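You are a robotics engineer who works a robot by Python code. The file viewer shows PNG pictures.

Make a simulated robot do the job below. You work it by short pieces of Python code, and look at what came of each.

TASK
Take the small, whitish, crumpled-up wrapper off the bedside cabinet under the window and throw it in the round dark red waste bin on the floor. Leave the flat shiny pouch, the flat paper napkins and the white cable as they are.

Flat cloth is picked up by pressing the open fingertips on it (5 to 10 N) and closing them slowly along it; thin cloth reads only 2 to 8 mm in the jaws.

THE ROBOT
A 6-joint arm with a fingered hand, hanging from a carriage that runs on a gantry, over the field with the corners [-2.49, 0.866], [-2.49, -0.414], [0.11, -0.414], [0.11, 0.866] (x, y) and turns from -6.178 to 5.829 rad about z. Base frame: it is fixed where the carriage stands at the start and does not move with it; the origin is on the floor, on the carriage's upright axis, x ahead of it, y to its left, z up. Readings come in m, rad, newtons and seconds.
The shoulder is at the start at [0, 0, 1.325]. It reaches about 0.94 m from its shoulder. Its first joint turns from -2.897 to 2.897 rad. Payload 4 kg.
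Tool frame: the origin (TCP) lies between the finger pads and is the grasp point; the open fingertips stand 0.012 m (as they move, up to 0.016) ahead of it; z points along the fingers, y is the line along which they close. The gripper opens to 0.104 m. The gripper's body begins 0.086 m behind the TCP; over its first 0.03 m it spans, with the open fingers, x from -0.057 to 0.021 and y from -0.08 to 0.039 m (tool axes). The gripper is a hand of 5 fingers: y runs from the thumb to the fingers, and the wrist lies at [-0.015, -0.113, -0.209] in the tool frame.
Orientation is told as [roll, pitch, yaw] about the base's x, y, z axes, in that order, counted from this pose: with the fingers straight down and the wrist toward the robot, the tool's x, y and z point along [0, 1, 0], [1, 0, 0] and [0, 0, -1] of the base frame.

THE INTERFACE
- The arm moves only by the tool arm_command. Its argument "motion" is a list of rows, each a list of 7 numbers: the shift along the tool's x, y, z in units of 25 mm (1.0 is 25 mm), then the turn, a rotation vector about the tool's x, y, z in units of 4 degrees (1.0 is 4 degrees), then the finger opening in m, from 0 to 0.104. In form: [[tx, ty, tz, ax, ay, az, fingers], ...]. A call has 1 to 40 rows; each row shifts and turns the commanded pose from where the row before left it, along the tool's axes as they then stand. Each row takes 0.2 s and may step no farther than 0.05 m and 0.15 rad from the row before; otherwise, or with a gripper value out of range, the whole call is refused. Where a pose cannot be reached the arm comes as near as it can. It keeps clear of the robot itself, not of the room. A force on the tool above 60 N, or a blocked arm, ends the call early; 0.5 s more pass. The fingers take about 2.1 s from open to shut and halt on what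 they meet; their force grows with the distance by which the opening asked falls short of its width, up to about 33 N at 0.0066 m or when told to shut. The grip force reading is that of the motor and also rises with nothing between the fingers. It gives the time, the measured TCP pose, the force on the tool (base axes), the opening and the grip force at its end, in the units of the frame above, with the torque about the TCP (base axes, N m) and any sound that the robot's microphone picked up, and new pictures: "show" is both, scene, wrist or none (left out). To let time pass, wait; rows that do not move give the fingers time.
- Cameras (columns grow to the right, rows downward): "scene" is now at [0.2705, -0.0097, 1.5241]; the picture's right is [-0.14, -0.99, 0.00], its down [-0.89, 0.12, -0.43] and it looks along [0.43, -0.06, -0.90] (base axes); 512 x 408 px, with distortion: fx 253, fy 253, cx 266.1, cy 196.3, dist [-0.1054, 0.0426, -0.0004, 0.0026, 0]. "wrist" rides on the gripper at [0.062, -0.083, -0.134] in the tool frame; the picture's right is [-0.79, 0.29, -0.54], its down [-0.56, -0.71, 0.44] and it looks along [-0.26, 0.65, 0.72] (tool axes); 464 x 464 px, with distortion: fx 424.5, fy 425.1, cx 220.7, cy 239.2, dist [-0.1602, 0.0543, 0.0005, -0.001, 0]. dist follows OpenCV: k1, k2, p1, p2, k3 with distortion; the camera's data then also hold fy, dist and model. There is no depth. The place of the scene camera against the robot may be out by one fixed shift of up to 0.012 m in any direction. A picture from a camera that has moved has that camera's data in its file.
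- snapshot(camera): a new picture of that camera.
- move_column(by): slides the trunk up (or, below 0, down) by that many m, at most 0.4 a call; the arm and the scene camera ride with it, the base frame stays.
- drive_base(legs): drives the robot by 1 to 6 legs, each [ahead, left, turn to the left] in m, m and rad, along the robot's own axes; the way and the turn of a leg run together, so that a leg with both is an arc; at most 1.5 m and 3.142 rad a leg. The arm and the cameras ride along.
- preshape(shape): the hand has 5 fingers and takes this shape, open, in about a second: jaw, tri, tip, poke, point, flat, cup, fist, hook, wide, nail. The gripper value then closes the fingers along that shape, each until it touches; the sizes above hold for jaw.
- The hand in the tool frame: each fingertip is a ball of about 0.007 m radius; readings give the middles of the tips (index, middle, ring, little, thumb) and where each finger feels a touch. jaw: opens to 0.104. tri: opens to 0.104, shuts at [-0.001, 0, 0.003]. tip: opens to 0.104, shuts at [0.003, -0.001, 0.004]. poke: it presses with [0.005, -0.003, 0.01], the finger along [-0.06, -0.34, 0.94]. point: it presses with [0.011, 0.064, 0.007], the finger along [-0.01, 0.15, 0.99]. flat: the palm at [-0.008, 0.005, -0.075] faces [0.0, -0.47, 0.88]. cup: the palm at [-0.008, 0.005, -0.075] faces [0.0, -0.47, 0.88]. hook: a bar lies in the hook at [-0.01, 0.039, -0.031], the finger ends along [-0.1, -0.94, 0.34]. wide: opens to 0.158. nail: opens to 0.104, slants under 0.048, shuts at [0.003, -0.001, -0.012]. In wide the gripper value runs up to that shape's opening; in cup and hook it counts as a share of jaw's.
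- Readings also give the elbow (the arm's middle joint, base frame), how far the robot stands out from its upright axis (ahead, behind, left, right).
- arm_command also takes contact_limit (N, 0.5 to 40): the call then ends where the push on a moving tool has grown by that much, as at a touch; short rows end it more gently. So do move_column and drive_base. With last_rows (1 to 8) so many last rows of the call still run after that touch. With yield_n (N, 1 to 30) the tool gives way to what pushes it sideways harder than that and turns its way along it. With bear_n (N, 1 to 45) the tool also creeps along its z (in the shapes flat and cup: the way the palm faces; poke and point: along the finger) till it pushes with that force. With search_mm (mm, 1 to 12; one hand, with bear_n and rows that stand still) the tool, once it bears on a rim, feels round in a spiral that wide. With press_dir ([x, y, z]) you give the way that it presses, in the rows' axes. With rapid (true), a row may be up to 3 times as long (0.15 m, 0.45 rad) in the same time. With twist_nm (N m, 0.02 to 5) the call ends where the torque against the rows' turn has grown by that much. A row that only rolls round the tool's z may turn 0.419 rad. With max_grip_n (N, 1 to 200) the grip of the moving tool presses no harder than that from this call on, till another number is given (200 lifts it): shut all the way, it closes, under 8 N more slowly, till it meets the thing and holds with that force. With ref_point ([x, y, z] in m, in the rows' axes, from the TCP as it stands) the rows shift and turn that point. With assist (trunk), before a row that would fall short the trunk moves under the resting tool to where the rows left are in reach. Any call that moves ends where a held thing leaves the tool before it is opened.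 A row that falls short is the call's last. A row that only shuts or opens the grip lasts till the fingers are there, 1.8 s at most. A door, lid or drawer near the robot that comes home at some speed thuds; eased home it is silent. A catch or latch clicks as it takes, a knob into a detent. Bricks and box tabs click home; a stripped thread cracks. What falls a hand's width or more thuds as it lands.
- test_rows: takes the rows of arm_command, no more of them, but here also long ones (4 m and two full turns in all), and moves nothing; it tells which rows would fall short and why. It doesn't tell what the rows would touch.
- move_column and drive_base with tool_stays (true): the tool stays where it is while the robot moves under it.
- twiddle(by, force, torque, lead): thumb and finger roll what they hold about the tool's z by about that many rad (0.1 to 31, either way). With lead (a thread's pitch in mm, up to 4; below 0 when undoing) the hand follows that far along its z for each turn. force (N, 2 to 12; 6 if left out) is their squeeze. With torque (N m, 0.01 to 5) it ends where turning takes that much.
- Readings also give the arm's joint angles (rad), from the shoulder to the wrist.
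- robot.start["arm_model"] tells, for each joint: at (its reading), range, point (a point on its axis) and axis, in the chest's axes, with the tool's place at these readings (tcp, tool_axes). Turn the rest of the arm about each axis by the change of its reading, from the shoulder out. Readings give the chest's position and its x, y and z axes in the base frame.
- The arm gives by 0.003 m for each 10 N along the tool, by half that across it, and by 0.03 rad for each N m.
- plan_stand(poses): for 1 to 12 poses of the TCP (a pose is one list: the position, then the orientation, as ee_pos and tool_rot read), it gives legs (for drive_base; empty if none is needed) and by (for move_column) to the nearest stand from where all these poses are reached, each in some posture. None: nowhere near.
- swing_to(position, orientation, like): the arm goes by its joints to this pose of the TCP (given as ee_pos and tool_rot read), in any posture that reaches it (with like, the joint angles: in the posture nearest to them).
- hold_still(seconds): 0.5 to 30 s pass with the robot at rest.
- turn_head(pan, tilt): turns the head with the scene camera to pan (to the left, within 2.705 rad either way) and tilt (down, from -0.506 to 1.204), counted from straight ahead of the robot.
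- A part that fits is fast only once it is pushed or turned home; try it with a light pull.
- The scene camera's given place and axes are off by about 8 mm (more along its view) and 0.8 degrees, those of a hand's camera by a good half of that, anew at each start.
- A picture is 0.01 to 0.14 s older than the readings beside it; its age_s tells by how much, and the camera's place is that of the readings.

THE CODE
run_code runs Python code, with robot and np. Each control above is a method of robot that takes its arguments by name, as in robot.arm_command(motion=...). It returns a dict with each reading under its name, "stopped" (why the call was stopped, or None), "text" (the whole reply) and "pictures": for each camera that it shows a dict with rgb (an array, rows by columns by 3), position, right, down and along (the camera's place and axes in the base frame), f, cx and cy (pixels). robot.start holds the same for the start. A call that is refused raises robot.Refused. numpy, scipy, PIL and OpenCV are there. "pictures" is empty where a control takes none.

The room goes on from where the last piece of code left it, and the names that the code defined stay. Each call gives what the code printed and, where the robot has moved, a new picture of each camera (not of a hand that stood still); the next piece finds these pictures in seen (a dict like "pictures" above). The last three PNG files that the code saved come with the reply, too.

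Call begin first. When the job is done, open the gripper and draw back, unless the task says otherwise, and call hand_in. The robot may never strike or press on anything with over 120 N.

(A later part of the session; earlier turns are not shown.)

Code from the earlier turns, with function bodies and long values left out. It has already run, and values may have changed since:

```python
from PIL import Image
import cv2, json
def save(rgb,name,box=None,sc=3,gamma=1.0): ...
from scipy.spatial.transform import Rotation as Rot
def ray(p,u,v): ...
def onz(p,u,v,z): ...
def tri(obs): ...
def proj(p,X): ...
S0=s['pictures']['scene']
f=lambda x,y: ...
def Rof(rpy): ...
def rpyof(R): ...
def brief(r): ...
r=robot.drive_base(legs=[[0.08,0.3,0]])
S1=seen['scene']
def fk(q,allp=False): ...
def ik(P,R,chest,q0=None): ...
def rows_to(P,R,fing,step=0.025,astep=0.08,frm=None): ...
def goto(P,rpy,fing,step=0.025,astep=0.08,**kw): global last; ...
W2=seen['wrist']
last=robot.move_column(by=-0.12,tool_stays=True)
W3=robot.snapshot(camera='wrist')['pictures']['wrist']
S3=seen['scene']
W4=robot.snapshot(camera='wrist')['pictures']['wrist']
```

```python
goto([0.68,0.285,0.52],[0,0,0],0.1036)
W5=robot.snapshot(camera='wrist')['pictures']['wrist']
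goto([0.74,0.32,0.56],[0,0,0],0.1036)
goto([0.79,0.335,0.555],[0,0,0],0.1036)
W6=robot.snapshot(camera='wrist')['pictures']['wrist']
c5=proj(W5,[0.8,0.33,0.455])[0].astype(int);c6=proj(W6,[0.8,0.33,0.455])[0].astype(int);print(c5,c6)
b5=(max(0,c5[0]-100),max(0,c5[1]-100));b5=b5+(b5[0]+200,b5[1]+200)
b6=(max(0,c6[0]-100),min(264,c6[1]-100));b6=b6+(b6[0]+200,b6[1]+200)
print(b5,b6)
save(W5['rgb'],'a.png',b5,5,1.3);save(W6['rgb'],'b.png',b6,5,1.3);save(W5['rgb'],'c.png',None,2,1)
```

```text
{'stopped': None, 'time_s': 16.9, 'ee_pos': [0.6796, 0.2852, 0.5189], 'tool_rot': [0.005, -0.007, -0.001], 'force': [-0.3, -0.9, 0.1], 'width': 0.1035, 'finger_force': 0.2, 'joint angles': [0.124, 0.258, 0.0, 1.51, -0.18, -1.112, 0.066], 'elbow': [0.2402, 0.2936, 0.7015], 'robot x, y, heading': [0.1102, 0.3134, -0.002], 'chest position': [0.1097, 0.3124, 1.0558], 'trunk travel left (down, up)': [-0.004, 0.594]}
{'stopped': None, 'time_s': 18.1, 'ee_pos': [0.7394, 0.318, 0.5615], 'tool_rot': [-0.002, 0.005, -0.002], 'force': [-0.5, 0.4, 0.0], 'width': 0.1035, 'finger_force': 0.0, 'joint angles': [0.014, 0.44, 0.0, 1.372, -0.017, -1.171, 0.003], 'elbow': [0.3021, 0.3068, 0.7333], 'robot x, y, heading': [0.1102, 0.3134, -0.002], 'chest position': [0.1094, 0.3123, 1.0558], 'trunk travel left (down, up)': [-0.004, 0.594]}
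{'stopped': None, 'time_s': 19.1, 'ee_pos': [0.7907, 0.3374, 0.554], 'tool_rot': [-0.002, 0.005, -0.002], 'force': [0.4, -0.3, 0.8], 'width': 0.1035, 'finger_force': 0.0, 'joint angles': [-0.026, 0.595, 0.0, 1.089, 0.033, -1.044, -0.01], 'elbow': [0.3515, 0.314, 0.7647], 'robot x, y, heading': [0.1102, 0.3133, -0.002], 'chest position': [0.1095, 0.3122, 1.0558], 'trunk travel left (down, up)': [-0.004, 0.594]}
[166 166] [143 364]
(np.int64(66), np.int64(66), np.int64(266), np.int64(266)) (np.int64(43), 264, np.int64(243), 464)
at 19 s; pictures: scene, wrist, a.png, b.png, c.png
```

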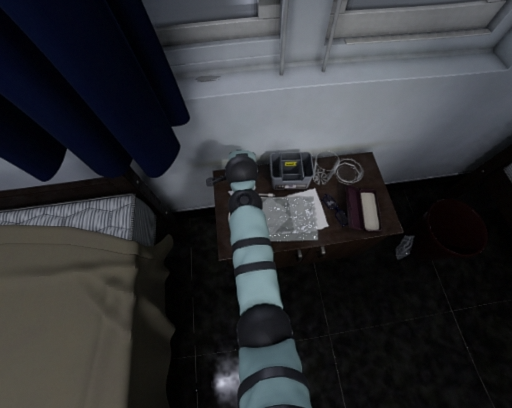

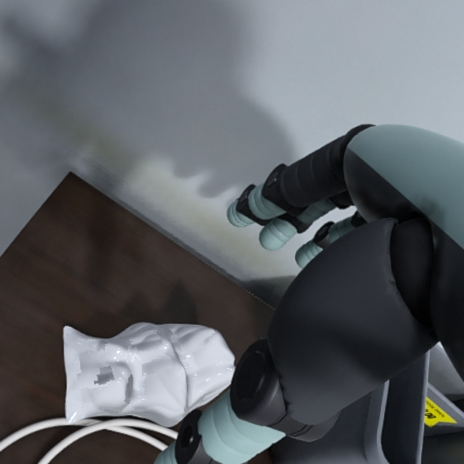

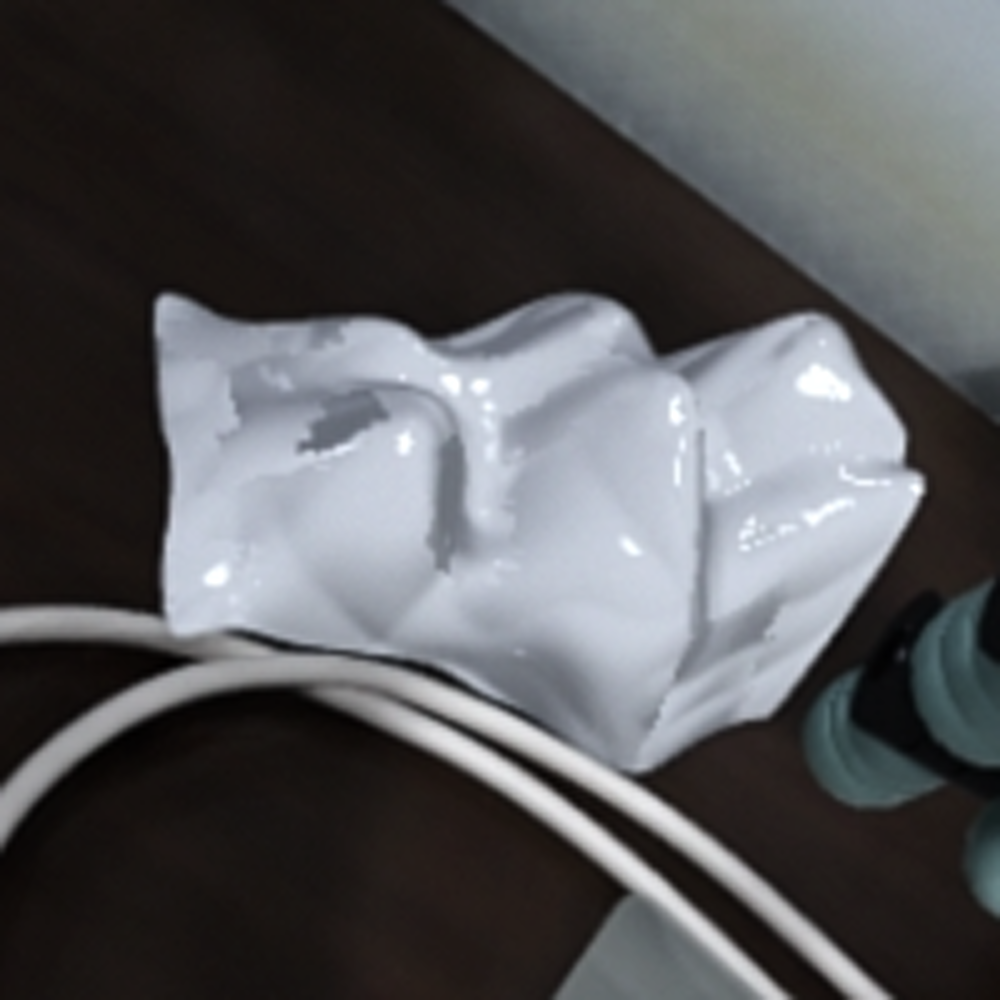

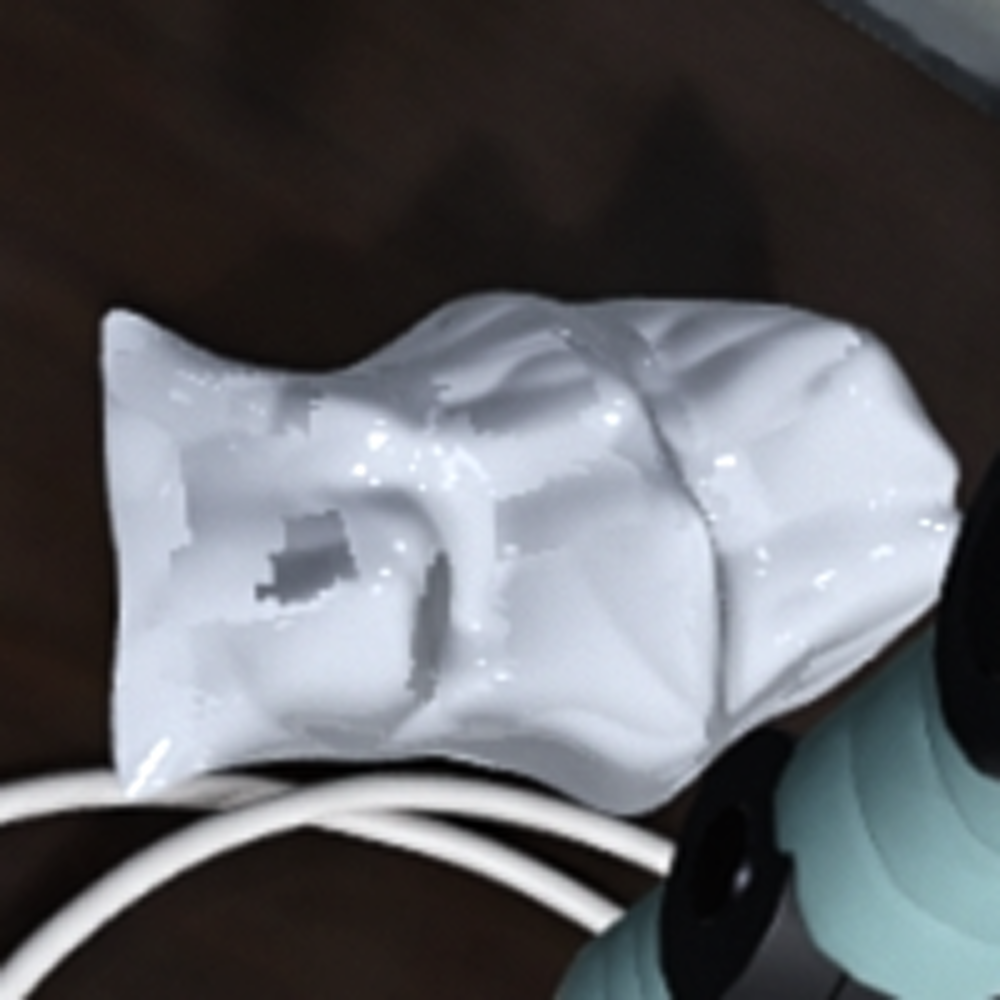

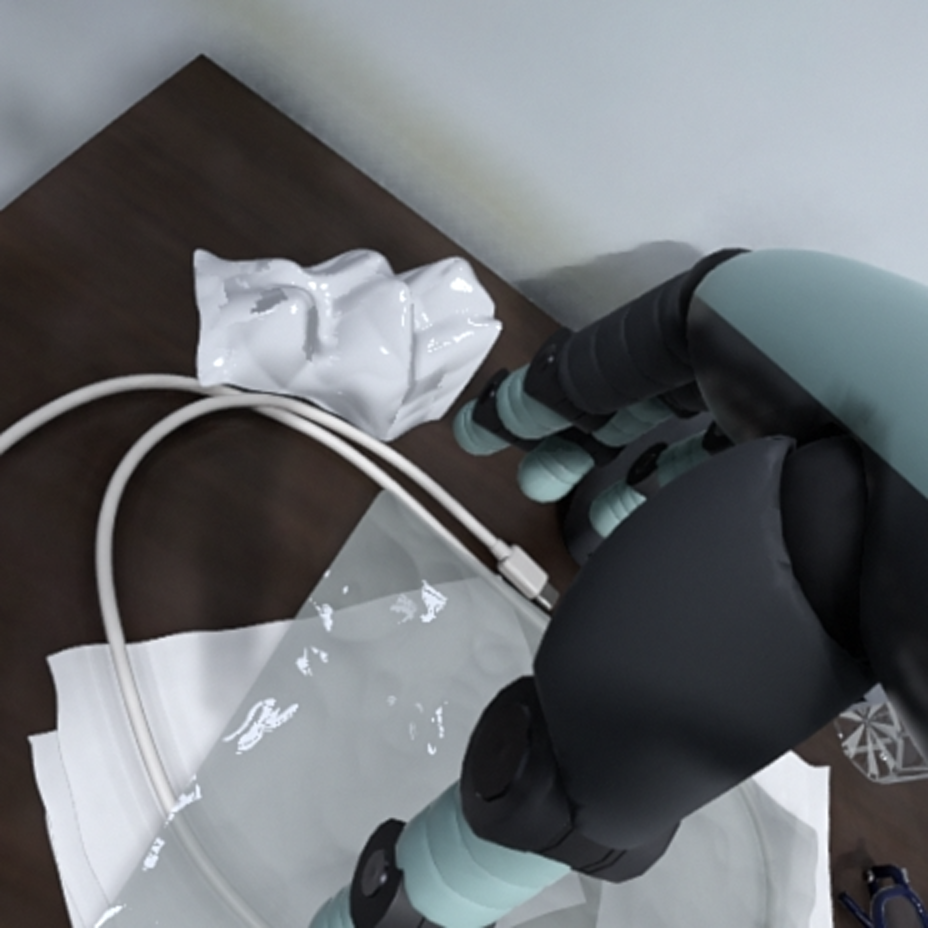

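```python
g=lambda b,sc:(lambda x,y:(b[0]+(x+.5)/sc-.5,b[1]+(y+.5)/sc-.5))
f5=g(b5,5);f6=g(b6,5);f3=g((50,180),6);f2=g((40,120),6);h=g((0,0),2)
pts={'cornerTL':[(W5,*f5(168,296)),(W6,*f6(116,312)),(W3,*f3(117,152)),(W2,*f2(215,160))],
'cornerBL':[(W5,*f5(175,634)),(W6,*f6(128,797)),(W3,*f3(113,481))],
'bottom':[(W5,*f5(637,771)),(W6,*f6(632,815)),(W3,*f3(524,570)),(W2,*f2(536,490))],
'right':[(W5,*f5(922,485)),(W6,*f6(958,522)),(W3,*f3(770,322)),(W2,*f2(724,287))],
'dark':[(W5,*f5(302,447)),(W6,*f6(259,597)),(W3,*f3(217,317))],
'dark2':[(W5,*f5(444,570)),(W6,*f6(422,700)),(W3,*f3(337,413))],
'peakR':[(W5,*f5(820,314)),(W6,*f6(860,335)),(W3,*f3(685,170))],
'peakM':[(W5,*f5(590,295)),(W6,*f6(580,345)),(W3,*f3(465,162))],
'peakM2':[(W5,*f5(685,380)),(W6,*f6(700,510)),(W3,*f3(540,262))],
'cross':[(W5,*f5(295,690)),(W6,*f6(305,822)),(W3,*f3(220,518))],
'tablecorner':[(W5,*h(202,54)),(W6,70,171),(W3,*h(148,233)),(W4,*h(153,281)),(W2,79.5,83)],
'pouch':[(W5,*h(387,488)),(W3,*h(272,588)),(W4,*h(321,751))],
}
X={}
for k,o in pts.items():
    X[k],e=tri(o);print(k,X[k],np.round(e,4))
def topmap(p,z,x0=0.68,x1=0.92,y0=0.2,y1=0.44,n=720):
    xs=np.linspace(x1,x0,n);ys=np.linspace(y1,y0,n)
    XX,YY=np.meshgrid(xs,ys,indexing='ij')
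    uv=proj(p,np.stack([XX.ravel(),YY.ravel(),np.full(n*n,z)],1)).astype(np.float32).reshape(n,n,2)
    im=cv2.remap(p['rgb'],uv[...,0],uv[...,1],cv2.INTER_CUBIC).copy()
    for x in np.arange(x0,x1,0.02):
        r_=int((x1-x)/(x1-x0)*(n-1));cv2.line(im,(0,r_),(n,r_),(0,160,0),1);cv2.putText(im,'%.2f'%x,(0,r_-2),0,0.4,(255,255,0))
    for y in np.arange(y0,y1,0.02):
        c_=int((y1-y)/(y1-y0)*(n-1));cv2.line(im,(c_,0),(c_,n),(0,160,0),1);cv2.putText(im,'%.2f'%y,(c_+2,12),0,0.4,(255,255,0))
    return im
Image.fromarray(topmap(W3,0.445)).save('a.png');Image.fromarray(topmap(W6,0.455)).save('b.png')
```

```text
cornerTL [0.7965 0.3807 0.4543] [0.0004 0.0006 0.0003 0.0006]
cornerBL [0.7519 0.3541 0.4538] [0.0005 0.0005 0.0002]
bottom [0.7772 0.2976 0.4513] [0.0007 0.0017 0.0004 0.001 ]
right [0.8112 0.29   0.4906] [0.0007 0.0009 0.     0.0004]
dark [0.7719 0.3548 0.471 ] [0.0004 0.0004 0.0003]
dark2 [0.7716 0.3336 0.4682] [0.0004 0.0003 0.0006]
peakR [0.8221 0.3123 0.4947] [0.0002 0.0002 0.0001]
peakM [0.808  0.3384 0.4852] [0.0008 0.0001 0.0007]
peakM2 [0.7936 0.3232 0.4951] [0.0002 0.0008 0.0007]
cross [0.7569 0.338  0.453 ] [0.0019 0.003  0.0012]
tablecorner [0.8927 0.4327 0.449 ] [0.0006 0.0004 0.0002 0.0006 0.0003]
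pouch [0.7595 0.2908 0.4537] [0.0002 0.0002 0.0004]
at 19 s; pictures: a.png, b.png
```

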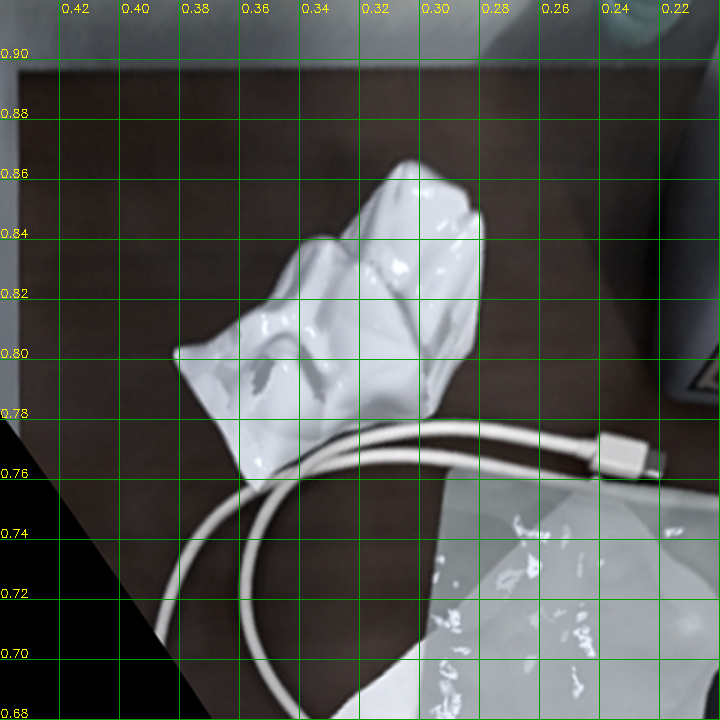

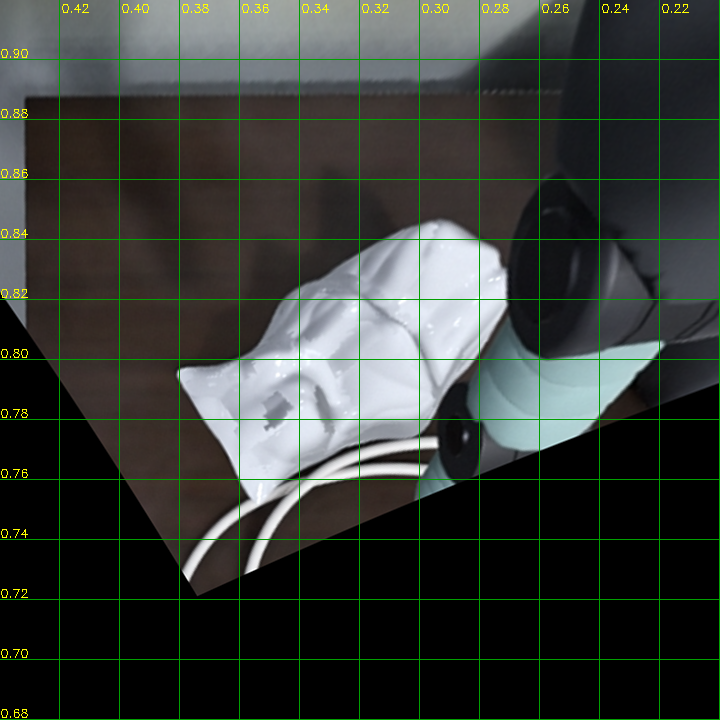

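```python
Rt=Rof(last['tool_rot']);Pt=np.array(last['ee_pos'])
print('tips proj',proj(W6,[Pt+Rt@np.array(t) for t in last['fingertips']]))
for by in (0.1,0.15,0.2,0.25,0.31):
  for yaw in (0.3,0.4,0.5):
    out=[]
    for pitch in (0,-0.1,-0.2):
        R=Rot.from_euler('z',yaw).as_matrix()@Rof([0,pitch,0])
        q,e=ik(np.array([0.797,0.325,0.465]),R,np.array([0.11,by,1.056]))
        out.append((round(q[3],2),round(e,4)))
    print(by,yaw,np.array(out).tolist())
last=robot.preshape(shape='tri');print(last['text'])
```

```text
tips proj [[233.4904 213.4839]
 [264.6318 238.5838]
 [301.4002 257.944 ]
 [362.0512 274.3007]
 [161.5635 474.7546]]
0.1 0.3 [[0.21, 0.0131], [0.21, 0.0043], [0.39, 0.0]]
0.1 0.4 [[0.21, 0.0147], [0.21, 0.0063], [0.27, 0.0]]
0.1 0.5 [[0.21, 0.0176], [0.21, 0.0099], [0.21, 0.0041]]
0.15 0.3 [[0.21, 0.0039], [0.47, 0.0], [0.59, 0.0]]
0.15 0.4 [[0.21, 0.0065], [0.36, 0.0], [0.53, 0.0]]
0.15 0.5 [[0.21, 0.0104], [0.21, 0.0031], [0.37, 0.0]]
0.2 0.3 [[0.38, 0.0], [0.58, 0.0], [0.68, 0.0]]
0.2 0.4 [[0.21, 0.0017], [0.49, 0.0], [0.6, 0.0]]
0.2 0.5 [[0.21, 0.0063], [0.24, 0.0], [0.45, 0.0]]
0.25 0.3 [[0.46, 0.0], [0.62, 0.0], [0.7, 0.0]]
0.25 0.4 [[0.21, 0.0], [0.51, 0.0], [0.6, 0.0]]
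0.25 0.5 [[0.2, 0.0054], [0.23, 0.0], [0.42, 0.0]]
0.31 0.3 [[0.42, 0.0], [0.58, 0.0], [0.66, 0.0]]
0.31 0.4 [[0.2, 0.0021], [0.43, 0.0], [0.52, 0.0]]
0.31 0.5 [[0.2, 0.0081], [0.2, 0.0038], [0.2, 0.0017]]
time_s: 20.0
ee_pos: [0.7902, 0.3375, 0.5538]
tool_rot: [-0.002, 0.003, -0.002]
force: [-0.3, -0.1, 0.2]
torque: [0.02, 0.0, 0.02]
width: 0.1036
finger_force: 0.0
shape: tri
fingertips: [[0.0112, 0.058, 0.003], [-0.0097, 0.0588, 0.0049], [-0.0262, -0.0068, -0.0513], [-0.0409, -0.0111, -0.0553], [0.0007, -0.0586, 0.0019]]
joint angles: [-0.026, 0.592, 0.0, 1.093, 0.033, -1.042, -0.01]
elbow: [0.3511, 0.3191, 0.7643]
trunk travel left (down, up): [-0.004, 0.594]
robot x, y, heading: [0.1102, 0.3133, -0.002]
stands out: [0.756, 0.094, 0.106, 0.094]
chest position: [0.1095, 0.3122, 1.0558]
chest axes: [[1.0, -0.0031, 0.0], [0.0031, 1.0, 0.0], [0.0, 0.0, 1.0]]
head pan, tilt: [-0.136, 1.124]
at 20 s; pictures: scene, wrist
```

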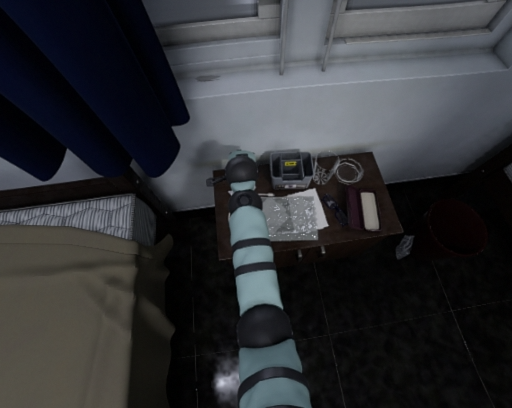

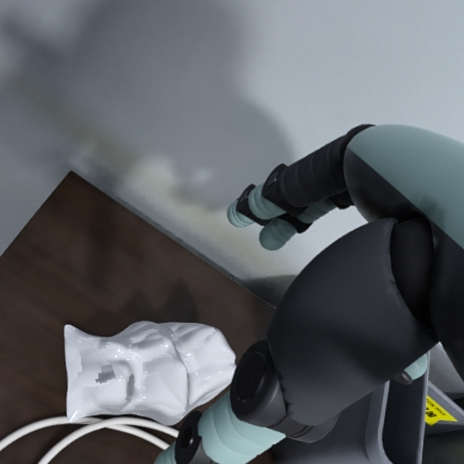

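```python
last=robot.drive_base(legs=[[0.0,-0.06,0]],tool_stays=True);brief(last)
ch=np.array(last['chest position'])
for yaw in (0.4,0.45,0.5):
  for roll in (0,-0.1,0.1,0.2):
    print(yaw,roll,[(lambda o:(round(float(o[0][3]),2),round(float(o[1]),4)))(ik(np.array([0.795,0.327,0.468]),Rof([roll,pitch,yaw]),ch)) for pitch in (0,-0.05,-0.1)])
```

```text
{'stopped': None, 'time_s': 21.9, 'ee_pos': [0.7889, 0.34, 0.5533], 'tool_rot': [-0.002, 0.003, -0.002], 'force': [0.3, 0.2, 0.0], 'width': 0.1036, 'finger_force': 0.0, 'joint angles': [-0.152, 0.613, 0.0, 1.059, 0.178, -1.026, -0.033], 'elbow': [0.3543, 0.2884, 0.7695], 'robot x, y, heading': [0.1094, 0.2496, -0.003], 'chest position': [0.1091, 0.2538, 1.0548], 'trunk travel left (down, up)': [-0.005, 0.593]}
0.4 0 [(0.39, 0.0), (0.5, 0.0), (0.57, 0.0)]
0.4 -0.1 [(0.57, 0.0), (0.64, 0.0), (0.69, 0.0)]
0.4 0.1 [(0.2, 0.0058), (0.2, 0.0026), (0.23, 0.0)]
0.4 0.2 [(0.19, 0.0151), (0.19, 0.0123), (0.2, 0.0101)]
0.45 0 [(0.2, 0.0001), (0.42, 0.0), (0.5, 0.0)]
0.45 -0.1 [(0.54, 0.0), (0.61, 0.0), (0.66, 0.0)]
0.45 0.1 [(0.2, 0.0091), (0.2, 0.0062), (0.2, 0.0038)]
0.45 0.2 [(0.19, 0.0189), (0.19, 0.0164), (0.19, 0.0144)]
0.5 0 [(0.2, 0.003), (0.23, 0.0), (0.39, 0.0)]
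0.5 -0.1 [(0.49, 0.0), (0.56, 0.0), (0.61, 0.0)]
0.5 0.1 [(0.19, 0.0125), (0.19, 0.0099), (0.2, 0.0078)]
0.5 0.2 [(0.19, 0.0228), (0.19, 0.0205), (0.19, 0.0187)]
at 22 s; pictures: scene, wrist
```

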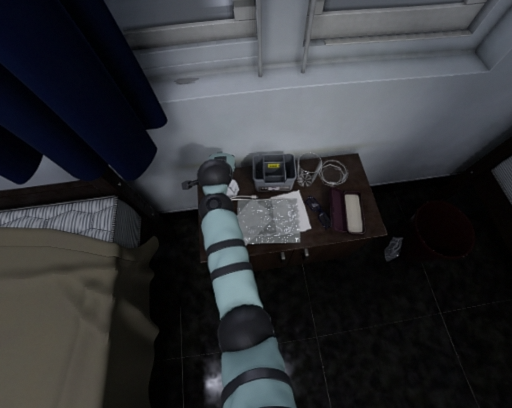

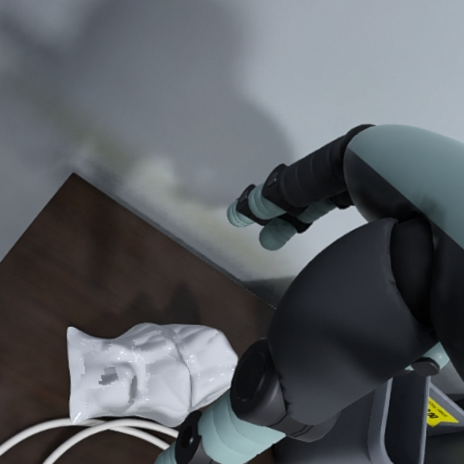

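```python
G=[-0.1,0,0.48]
print(robot.test_rows(motion=rows_to([0.795,0.327,0.465],Rof(G),0.09))['text'])
goto([0.795,0.327,0.545],G,0.1036,astep=0.06)
goto([0.795,0.327,0.518],G,0.09,step=0.01,contact_limit=3)
W7=robot.snapshot(camera='wrist')['pictures']['wrist']
def overlay(p,name,extra=[]):
    im=cv2.resize(p['rgb'],None,fx=2,fy=2,interpolation=cv2.INTER_CUBIC)
    for k,v in X.items():
        u=proj(p,v)[0]*2+.5;cv2.circle(im,tuple(int(a) for a in u),4,(255,0,0),1)
    for v in extra:
        u=proj(p,v)[0]*2+.5;cv2.circle(im,tuple(int(a) for a in u),5,(0,255,0),2)
    Image.fromarray(im).save(name)
def tipsw(): return np.array(last['ee_pos'])+np.array(last['fingertips'])@Rof(last['tool_rot']).T
print(tipsw())
overlay(W7,'a.png',list(tipsw()[[0,1,4]]-[0,0,0.05]))
```

```text
every row is in reach
fingertips at the last pose, as now bent (base frame): [[0.842, 0.362, 0.462], [0.853, 0.343, 0.463], [0.799, 0.304, 0.523], [0.804, 0.289, 0.532], [0.743, 0.297, 0.464]]
{'stopped': None, 'time_s': 24.1, 'ee_pos': [0.796, 0.3259, 0.5455], 'tool_rot': [-0.101, -0.001, 0.48], 'force': [0.3, -0.1, -0.4], 'width': 0.1036, 'finger_force': 0.0, 'joint angles': [0.002, 0.668, 0.0, 0.932, -0.367, -0.948, -0.148], 'elbow': [0.3716, 0.2511, 0.7844], 'robot x, y, heading': [0.1094, 0.2495, -0.003], 'chest position': [0.1094, 0.2537, 1.0548], 'trunk travel left (down, up)': [-0.005, 0.593]}
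{'stopped': None, 'time_s': 25.7, 'ee_pos': [0.794, 0.3265, 0.5195], 'tool_rot': [-0.101, -0.001, 0.48], 'force': [0.4, 0.9, 0.1], 'width': 0.0928, 'finger_force': 0.1, 'joint angles': [-0.003, 0.674, 0.0, 0.841, -0.323, -0.866, -0.195], 'elbow': [0.3731, 0.2532, 0.783], 'robot x, y, heading': [0.1094, 0.2495, -0.003], 'chest position': [0.1092, 0.2536, 1.0548], 'trunk travel left (down, up)': [-0.005, 0.593]}
[[0.8313 0.3564 0.5124]
 [0.845  0.3417 0.5164]
 [0.7969 0.3048 0.5768]
 [0.8014 0.2905 0.5856]
 [0.7477 0.3024 0.5162]]
at 26 s; pictures: scene, wrist, a.png
```

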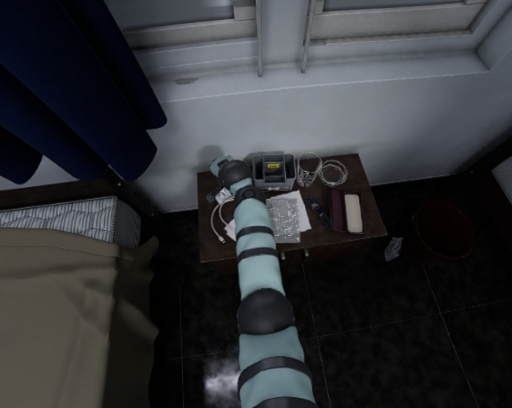

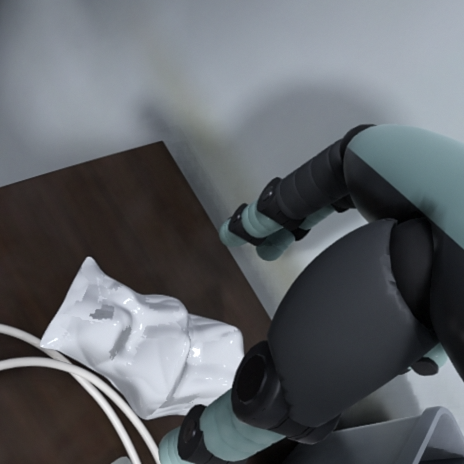

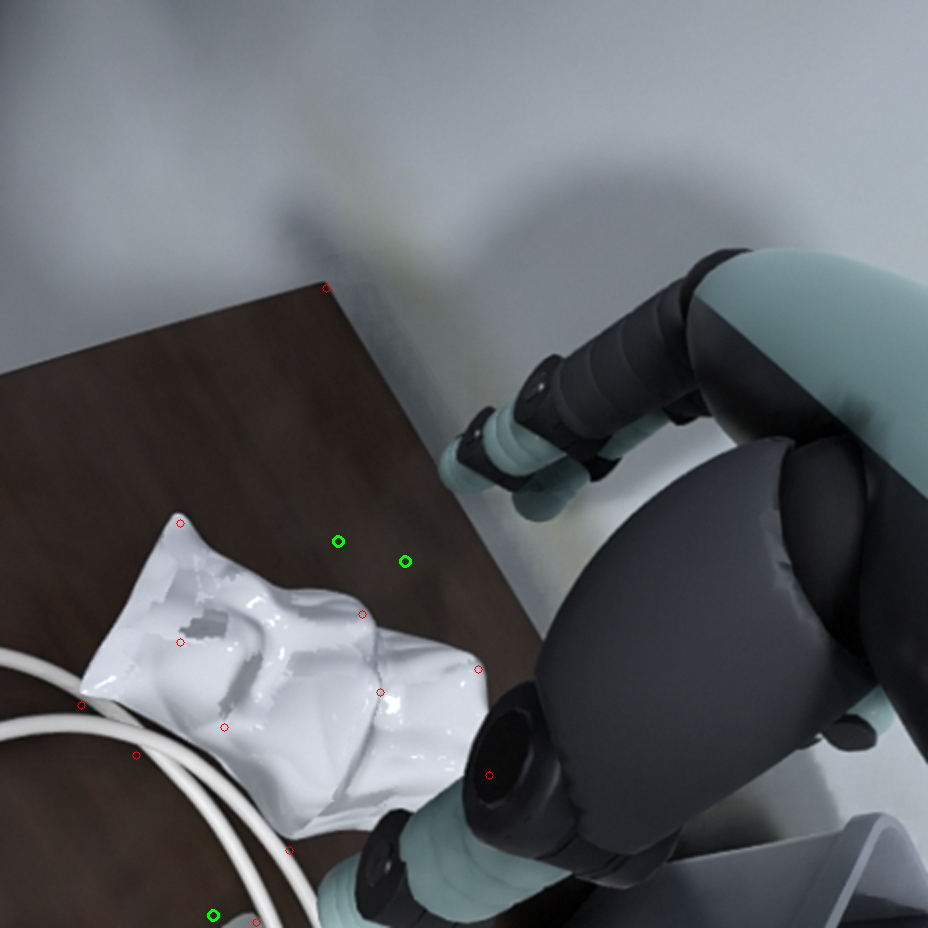

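```python
goto([0.7955,0.3265,0.470],G,0.09,step=0.006,contact_limit=2.5)
print(last['text']);print(tipsw())
W8=robot.snapshot(camera='wrist')['pictures']['wrist']
overlay(W8,'a.png')
```

```text
{'stopped': None, 'time_s': 28.1, 'ee_pos': [0.7967, 0.3272, 0.4688], 'tool_rot': [-0.101, -0.001, 0.48], 'force': [0.2, -0.2, 0.5], 'width': 0.0928, 'finger_force': 0.0, 'joint angles': [-0.016, 0.773, 0.0, 0.487, -0.248, -0.62, -0.29], 'elbow': [0.401, 0.2581, 0.8131], 'robot x, y, heading': [0.1094, 0.2495, -0.003], 'chest position': [0.1092, 0.2536, 1.0548], 'trunk travel left (down, up)': [-0.005, 0.593]}
time_s: 28.1
ee_pos: [0.7967, 0.3272, 0.4688]
tool_rot: [-0.101, -0.001, 0.48]
force: [0.2, -0.2, 0.5]
torque: [-0.01, 0.01, 0.0]
width: 0.0928
finger_force: 0.0
shape: tri
fingertips: [[0.0105, 0.0475, 0.0065], [-0.0097, 0.0523, 0.0042], [-0.0262, -0.0074, -0.0549], [-0.0418, -0.01, -0.0622], [0.0003, -0.0522, 0.0032]]
joint angles: [-0.016, 0.773, 0.0, 0.487, -0.248, -0.62, -0.29]
elbow: [0.401, 0.2581, 0.8131]
joints allow a turn about the tool's z of: [0.698, 0.0]
trunk travel left (down, up): [-0.005, 0.593]
robot x, y, heading: [0.1094, 0.2495, -0.003]
stands out: [0.76, 0.094, 0.121, 0.094]
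chest position: [0.1092, 0.2536, 1.0548]
chest axes: [[1.0, -0.0031, 0.0001], [0.0031, 1.0, 0.0], [-0.0001, 0.0, 1.0]]
head pan, tilt: [-0.136, 1.124]
[[0.8343 0.3578 0.4613]
 [0.8477 0.3424 0.4657]
 [0.7996 0.3055 0.5261]
 [0.8041 0.2912 0.5349]
 [0.7504 0.3031 0.4655]]
at 28 s; pictures: scene, wrist, a.png
```

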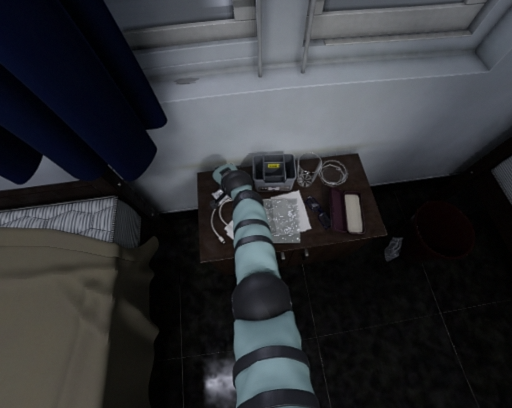

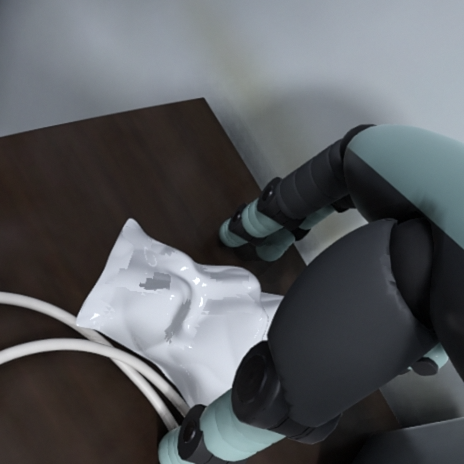

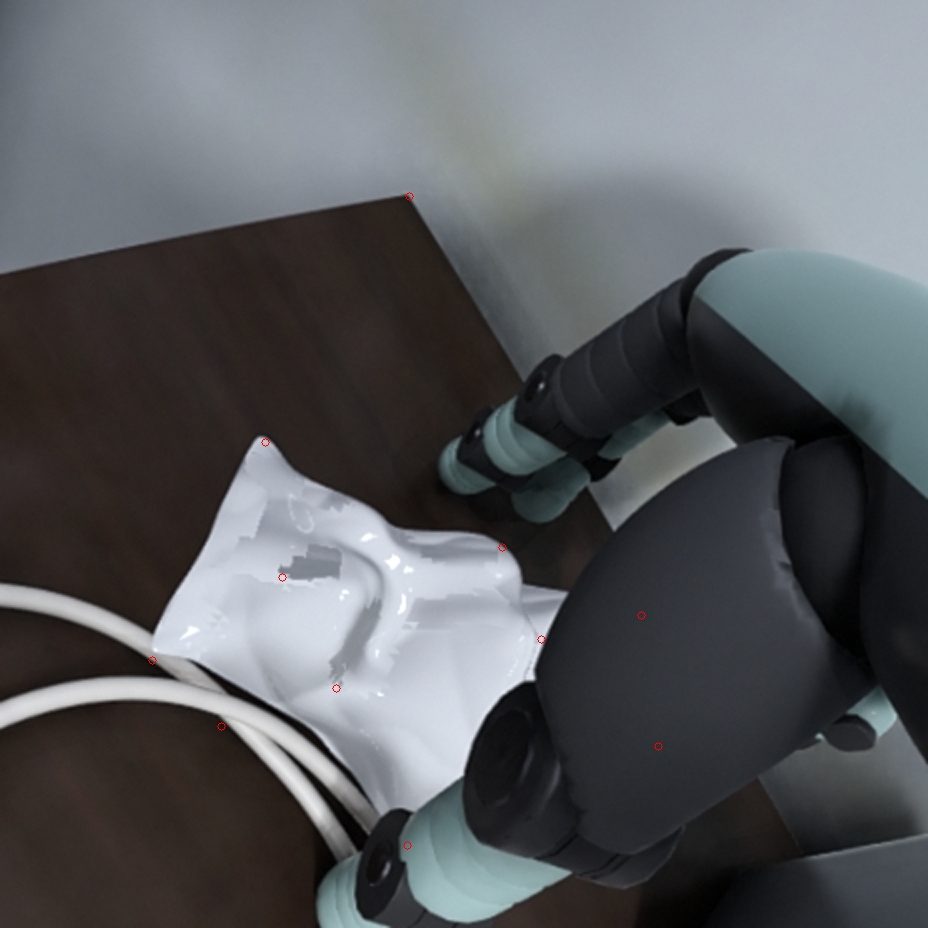

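```python
last=robot.arm_command(motion=[[0,0,0,0,0,0,0.08],[0,0,0,0,0,0,0.07],[0,0,0,0,0,0,0.062],[0,0,0,0,0,0,0.062]],max_grip_n=5,show='wrist')
print(last['text']);print(tipsw())
overlay(last['pictures']['wrist'],'a.png')
```

```text
time_s: 30.9
ee_pos: [0.7964, 0.3272, 0.4686]
tool_rot: [-0.099, -0.001, 0.48]
force: [0.1, -0.1, 0.6]
mean force: [0.02, -0.14, 0.16]
torque: [-0.04, 0.0, -0.03]
width: 0.0616
finger_force: 0.1
shape: tri
fingertips: [[0.0092, 0.0374, 0.0034], [-0.0099, 0.0377, 0.0047], [-0.0261, -0.0071, -0.0549], [-0.0418, -0.01, -0.0622], [-0.0001, -0.0382, 0.0034]]
joint angles: [-0.016, 0.773, 0.0, 0.487, -0.248, -0.621, -0.29]
elbow: [0.3986, 0.2571, 0.8123]
joints allow a turn about the tool's z of: [0.698, 0.0]
trunk travel left (down, up): [-0.005, 0.593]
robot x, y, heading: [0.1094, 0.2495, -0.003]
stands out: [0.756, 0.094, 0.122, 0.094]
chest position: [0.1091, 0.2536, 1.0548]
chest axes: [[1.0, -0.0031, 0.0], [0.0031, 1.0, 0.0], [0.0, 0.0, 1.0]]
head pan, tilt: [-0.136, 1.124]
[[0.8255 0.3523 0.4643]
 [0.8346 0.3355 0.4649]
 [0.7995 0.3057 0.5258]
 [0.8038 0.2911 0.5346]
 [0.7627 0.3092 0.4652]]
at 31 s; pictures: scene, wrist, a.png
```

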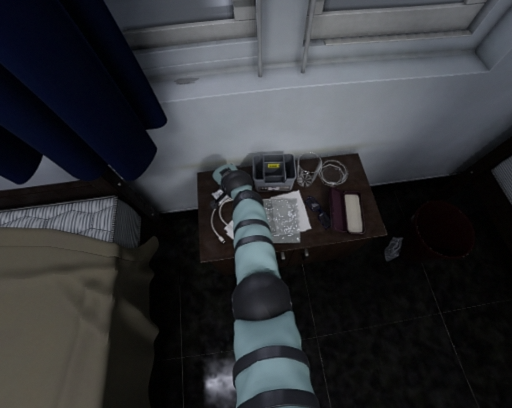

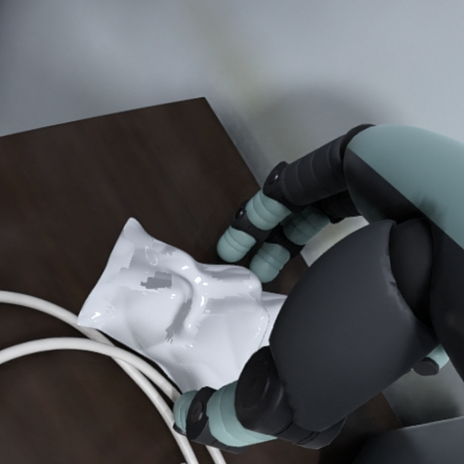

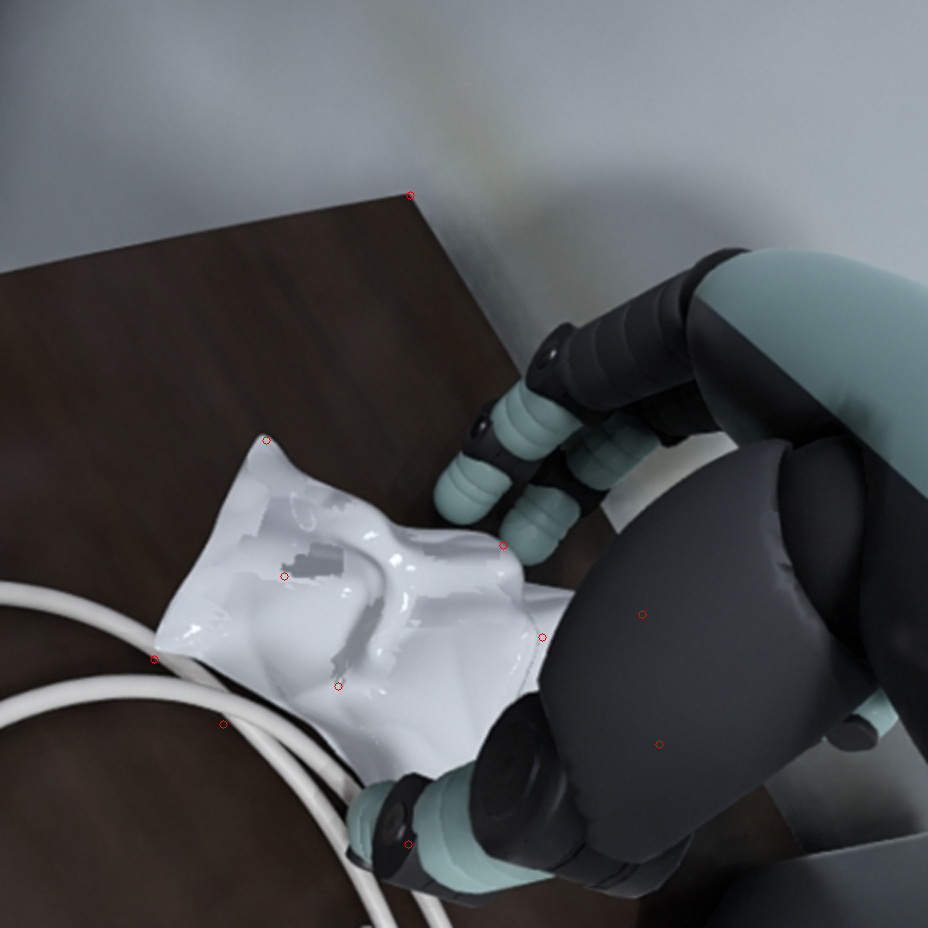

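```python
last=robot.arm_command(motion=[[0,0,0,0,0,0,0.0]]*4,max_grip_n=5,show='wrist')
print(last['text']);print(tipsw())
overlay(last['pictures']['wrist'],'a.png')
```

```text
time_s: 32.6
ee_pos: [0.7964, 0.3272, 0.4687]
tool_rot: [-0.099, -0.001, 0.48]
force: [-0.8, -0.3, 0.3]
mean force: [-0.1, -0.1, 0.3]
torque: [0.02, 0.0, 0.0]
width: 0.0185
finger_force: 0.0
shape: tri
fingertips: [[0.0072, 0.0151, 0.0043], [-0.0091, 0.0161, 0.0041], [-0.0261, -0.0071, -0.0549], [-0.0418, -0.01, -0.0622], [-0.0007, -0.0203, 0.0042]]
joint angles: [-0.016, 0.773, 0.0, 0.487, -0.248, -0.621, -0.29]
elbow: [0.3986, 0.2571, 0.8123]
joints allow a turn about the tool's z of: [0.698, 0.0]
trunk travel left (down, up): [-0.005, 0.593]
robot x, y, heading: [0.1094, 0.2495, -0.003]
stands out: [0.743, 0.094, 0.121, 0.094]
chest position: [0.1091, 0.2536, 1.0548]
chest axes: [[1.0, -0.0031, 0.0], [0.0031, 1.0, 0.0], [0.0, 0.0, 1.0]]
head pan, tilt: [-0.136, 1.124]
[[0.8067 0.3402 0.4637]
 [0.8151 0.3262 0.4655]
 [0.7995 0.3057 0.5259]
 [0.8038 0.2911 0.5347]
 [0.7789 0.3168 0.4646]]
at 33 s; pictures: scene, wrist, a.png
```

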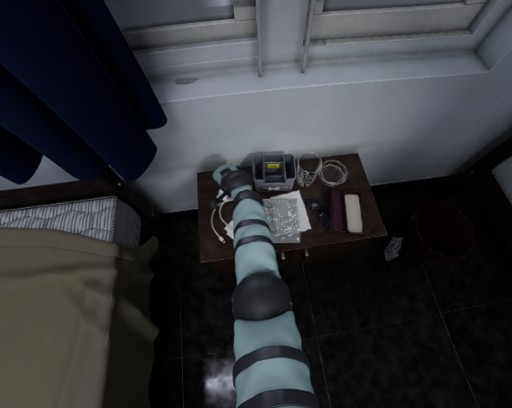

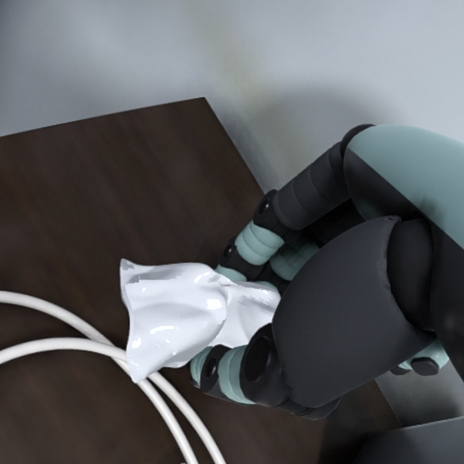

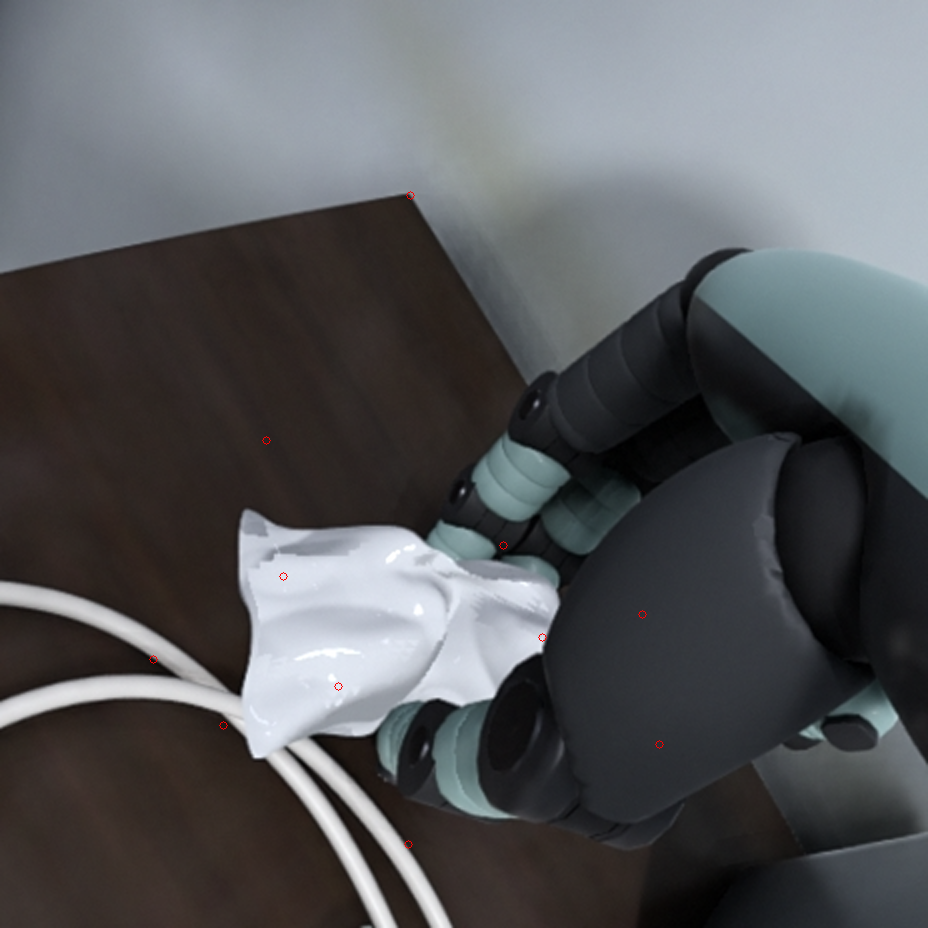

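```python
last=robot.arm_command(motion=[[0,0,0,0,0,0,0.0]]*6,show='wrist')
print(last['text']);print(tipsw())
overlay(last['pictures']['wrist'],'a.png')
```

```text
time_s: 35.3
ee_pos: [0.7964, 0.3272, 0.4687]
tool_rot: [-0.099, -0.001, 0.48]
force: [0.1, -0.3, 0.2]
mean force: [-0.16, 0.28, 0.33]
torque: [-0.02, -0.05, 0.0]
width: 0.0001
finger_force: 4.9
shape: tri
fingertips: [[0.0061, 0.0044, 0.0038], [-0.0104, 0.0029, 0.0043], [-0.027, -0.0047, -0.064], [-0.0429, -0.0081, -0.0691], [-0.0006, -0.0093, 0.0045]]
joint angles: [-0.016, 0.773, 0.0, 0.487, -0.248, -0.621, -0.29]
elbow: [0.3986, 0.2571, 0.8123]
joints allow a turn about the tool's z of: [0.698, 0.0]
trunk travel left (down, up): [-0.005, 0.593]
robot x, y, heading: [0.1094, 0.2495, -0.003]
stands out: [0.734, 0.094, 0.121, 0.094]
chest position: [0.1092, 0.2536, 1.0548]
chest axes: [[1.0, -0.0031, 0.0], [0.0031, 1.0, 0.0], [0.0, 0.0, 1.0]]
head pan, tilt: [-0.136, 1.124]
[[0.7977 0.3343 0.4643]
 [0.804  0.319  0.4655]
 [0.8017 0.3068 0.5351]
 [0.8057 0.2916 0.5417]
 [0.7886 0.322  0.4643]]
at 35 s; pictures: scene, wrist, a.png
```

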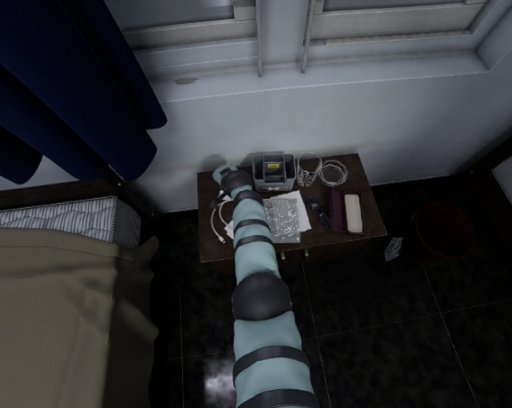

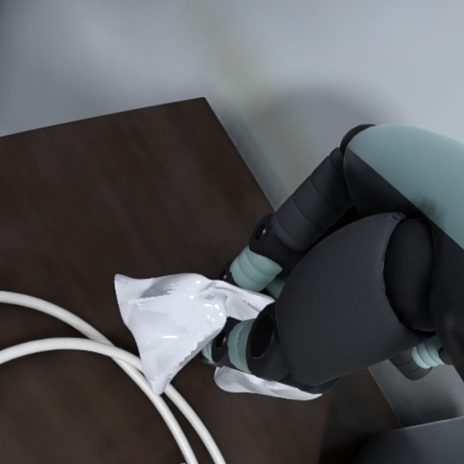

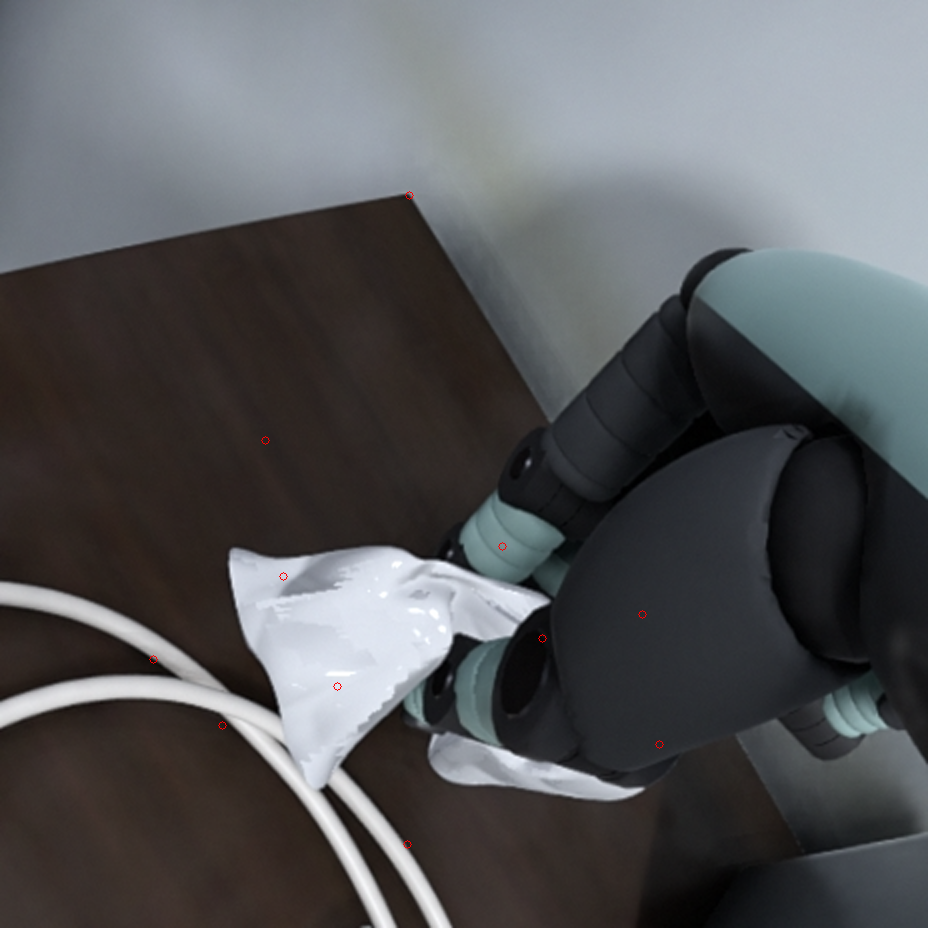

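```python
goto([0.7964,0.3272,0.52],G,0.0,step=0.006,show='wrist')
overlay(last['pictures']['wrist'],'a.png')
```

```text
{'stopped': None, 'time_s': 37.4, 'ee_pos': [0.7955, 0.3273, 0.5205], 'tool_rot': [-0.101, -0.001, 0.48], 'force': [0.3, 1.1, 0.3], 'width': 0.0001, 'finger_force': 5.2, 'joint angles': [-0.007, 0.679, 0.0, 0.834, -0.319, -0.864, -0.197], 'elbow': [0.3756, 0.2526, 0.7871], 'robot x, y, heading': [0.1094, 0.2495, -0.003], 'chest position': [0.1089, 0.2536, 1.0548], 'trunk travel left (down, up)': [-0.005, 0.593]}
at 37 s; pictures: scene, wrist, a.png
```

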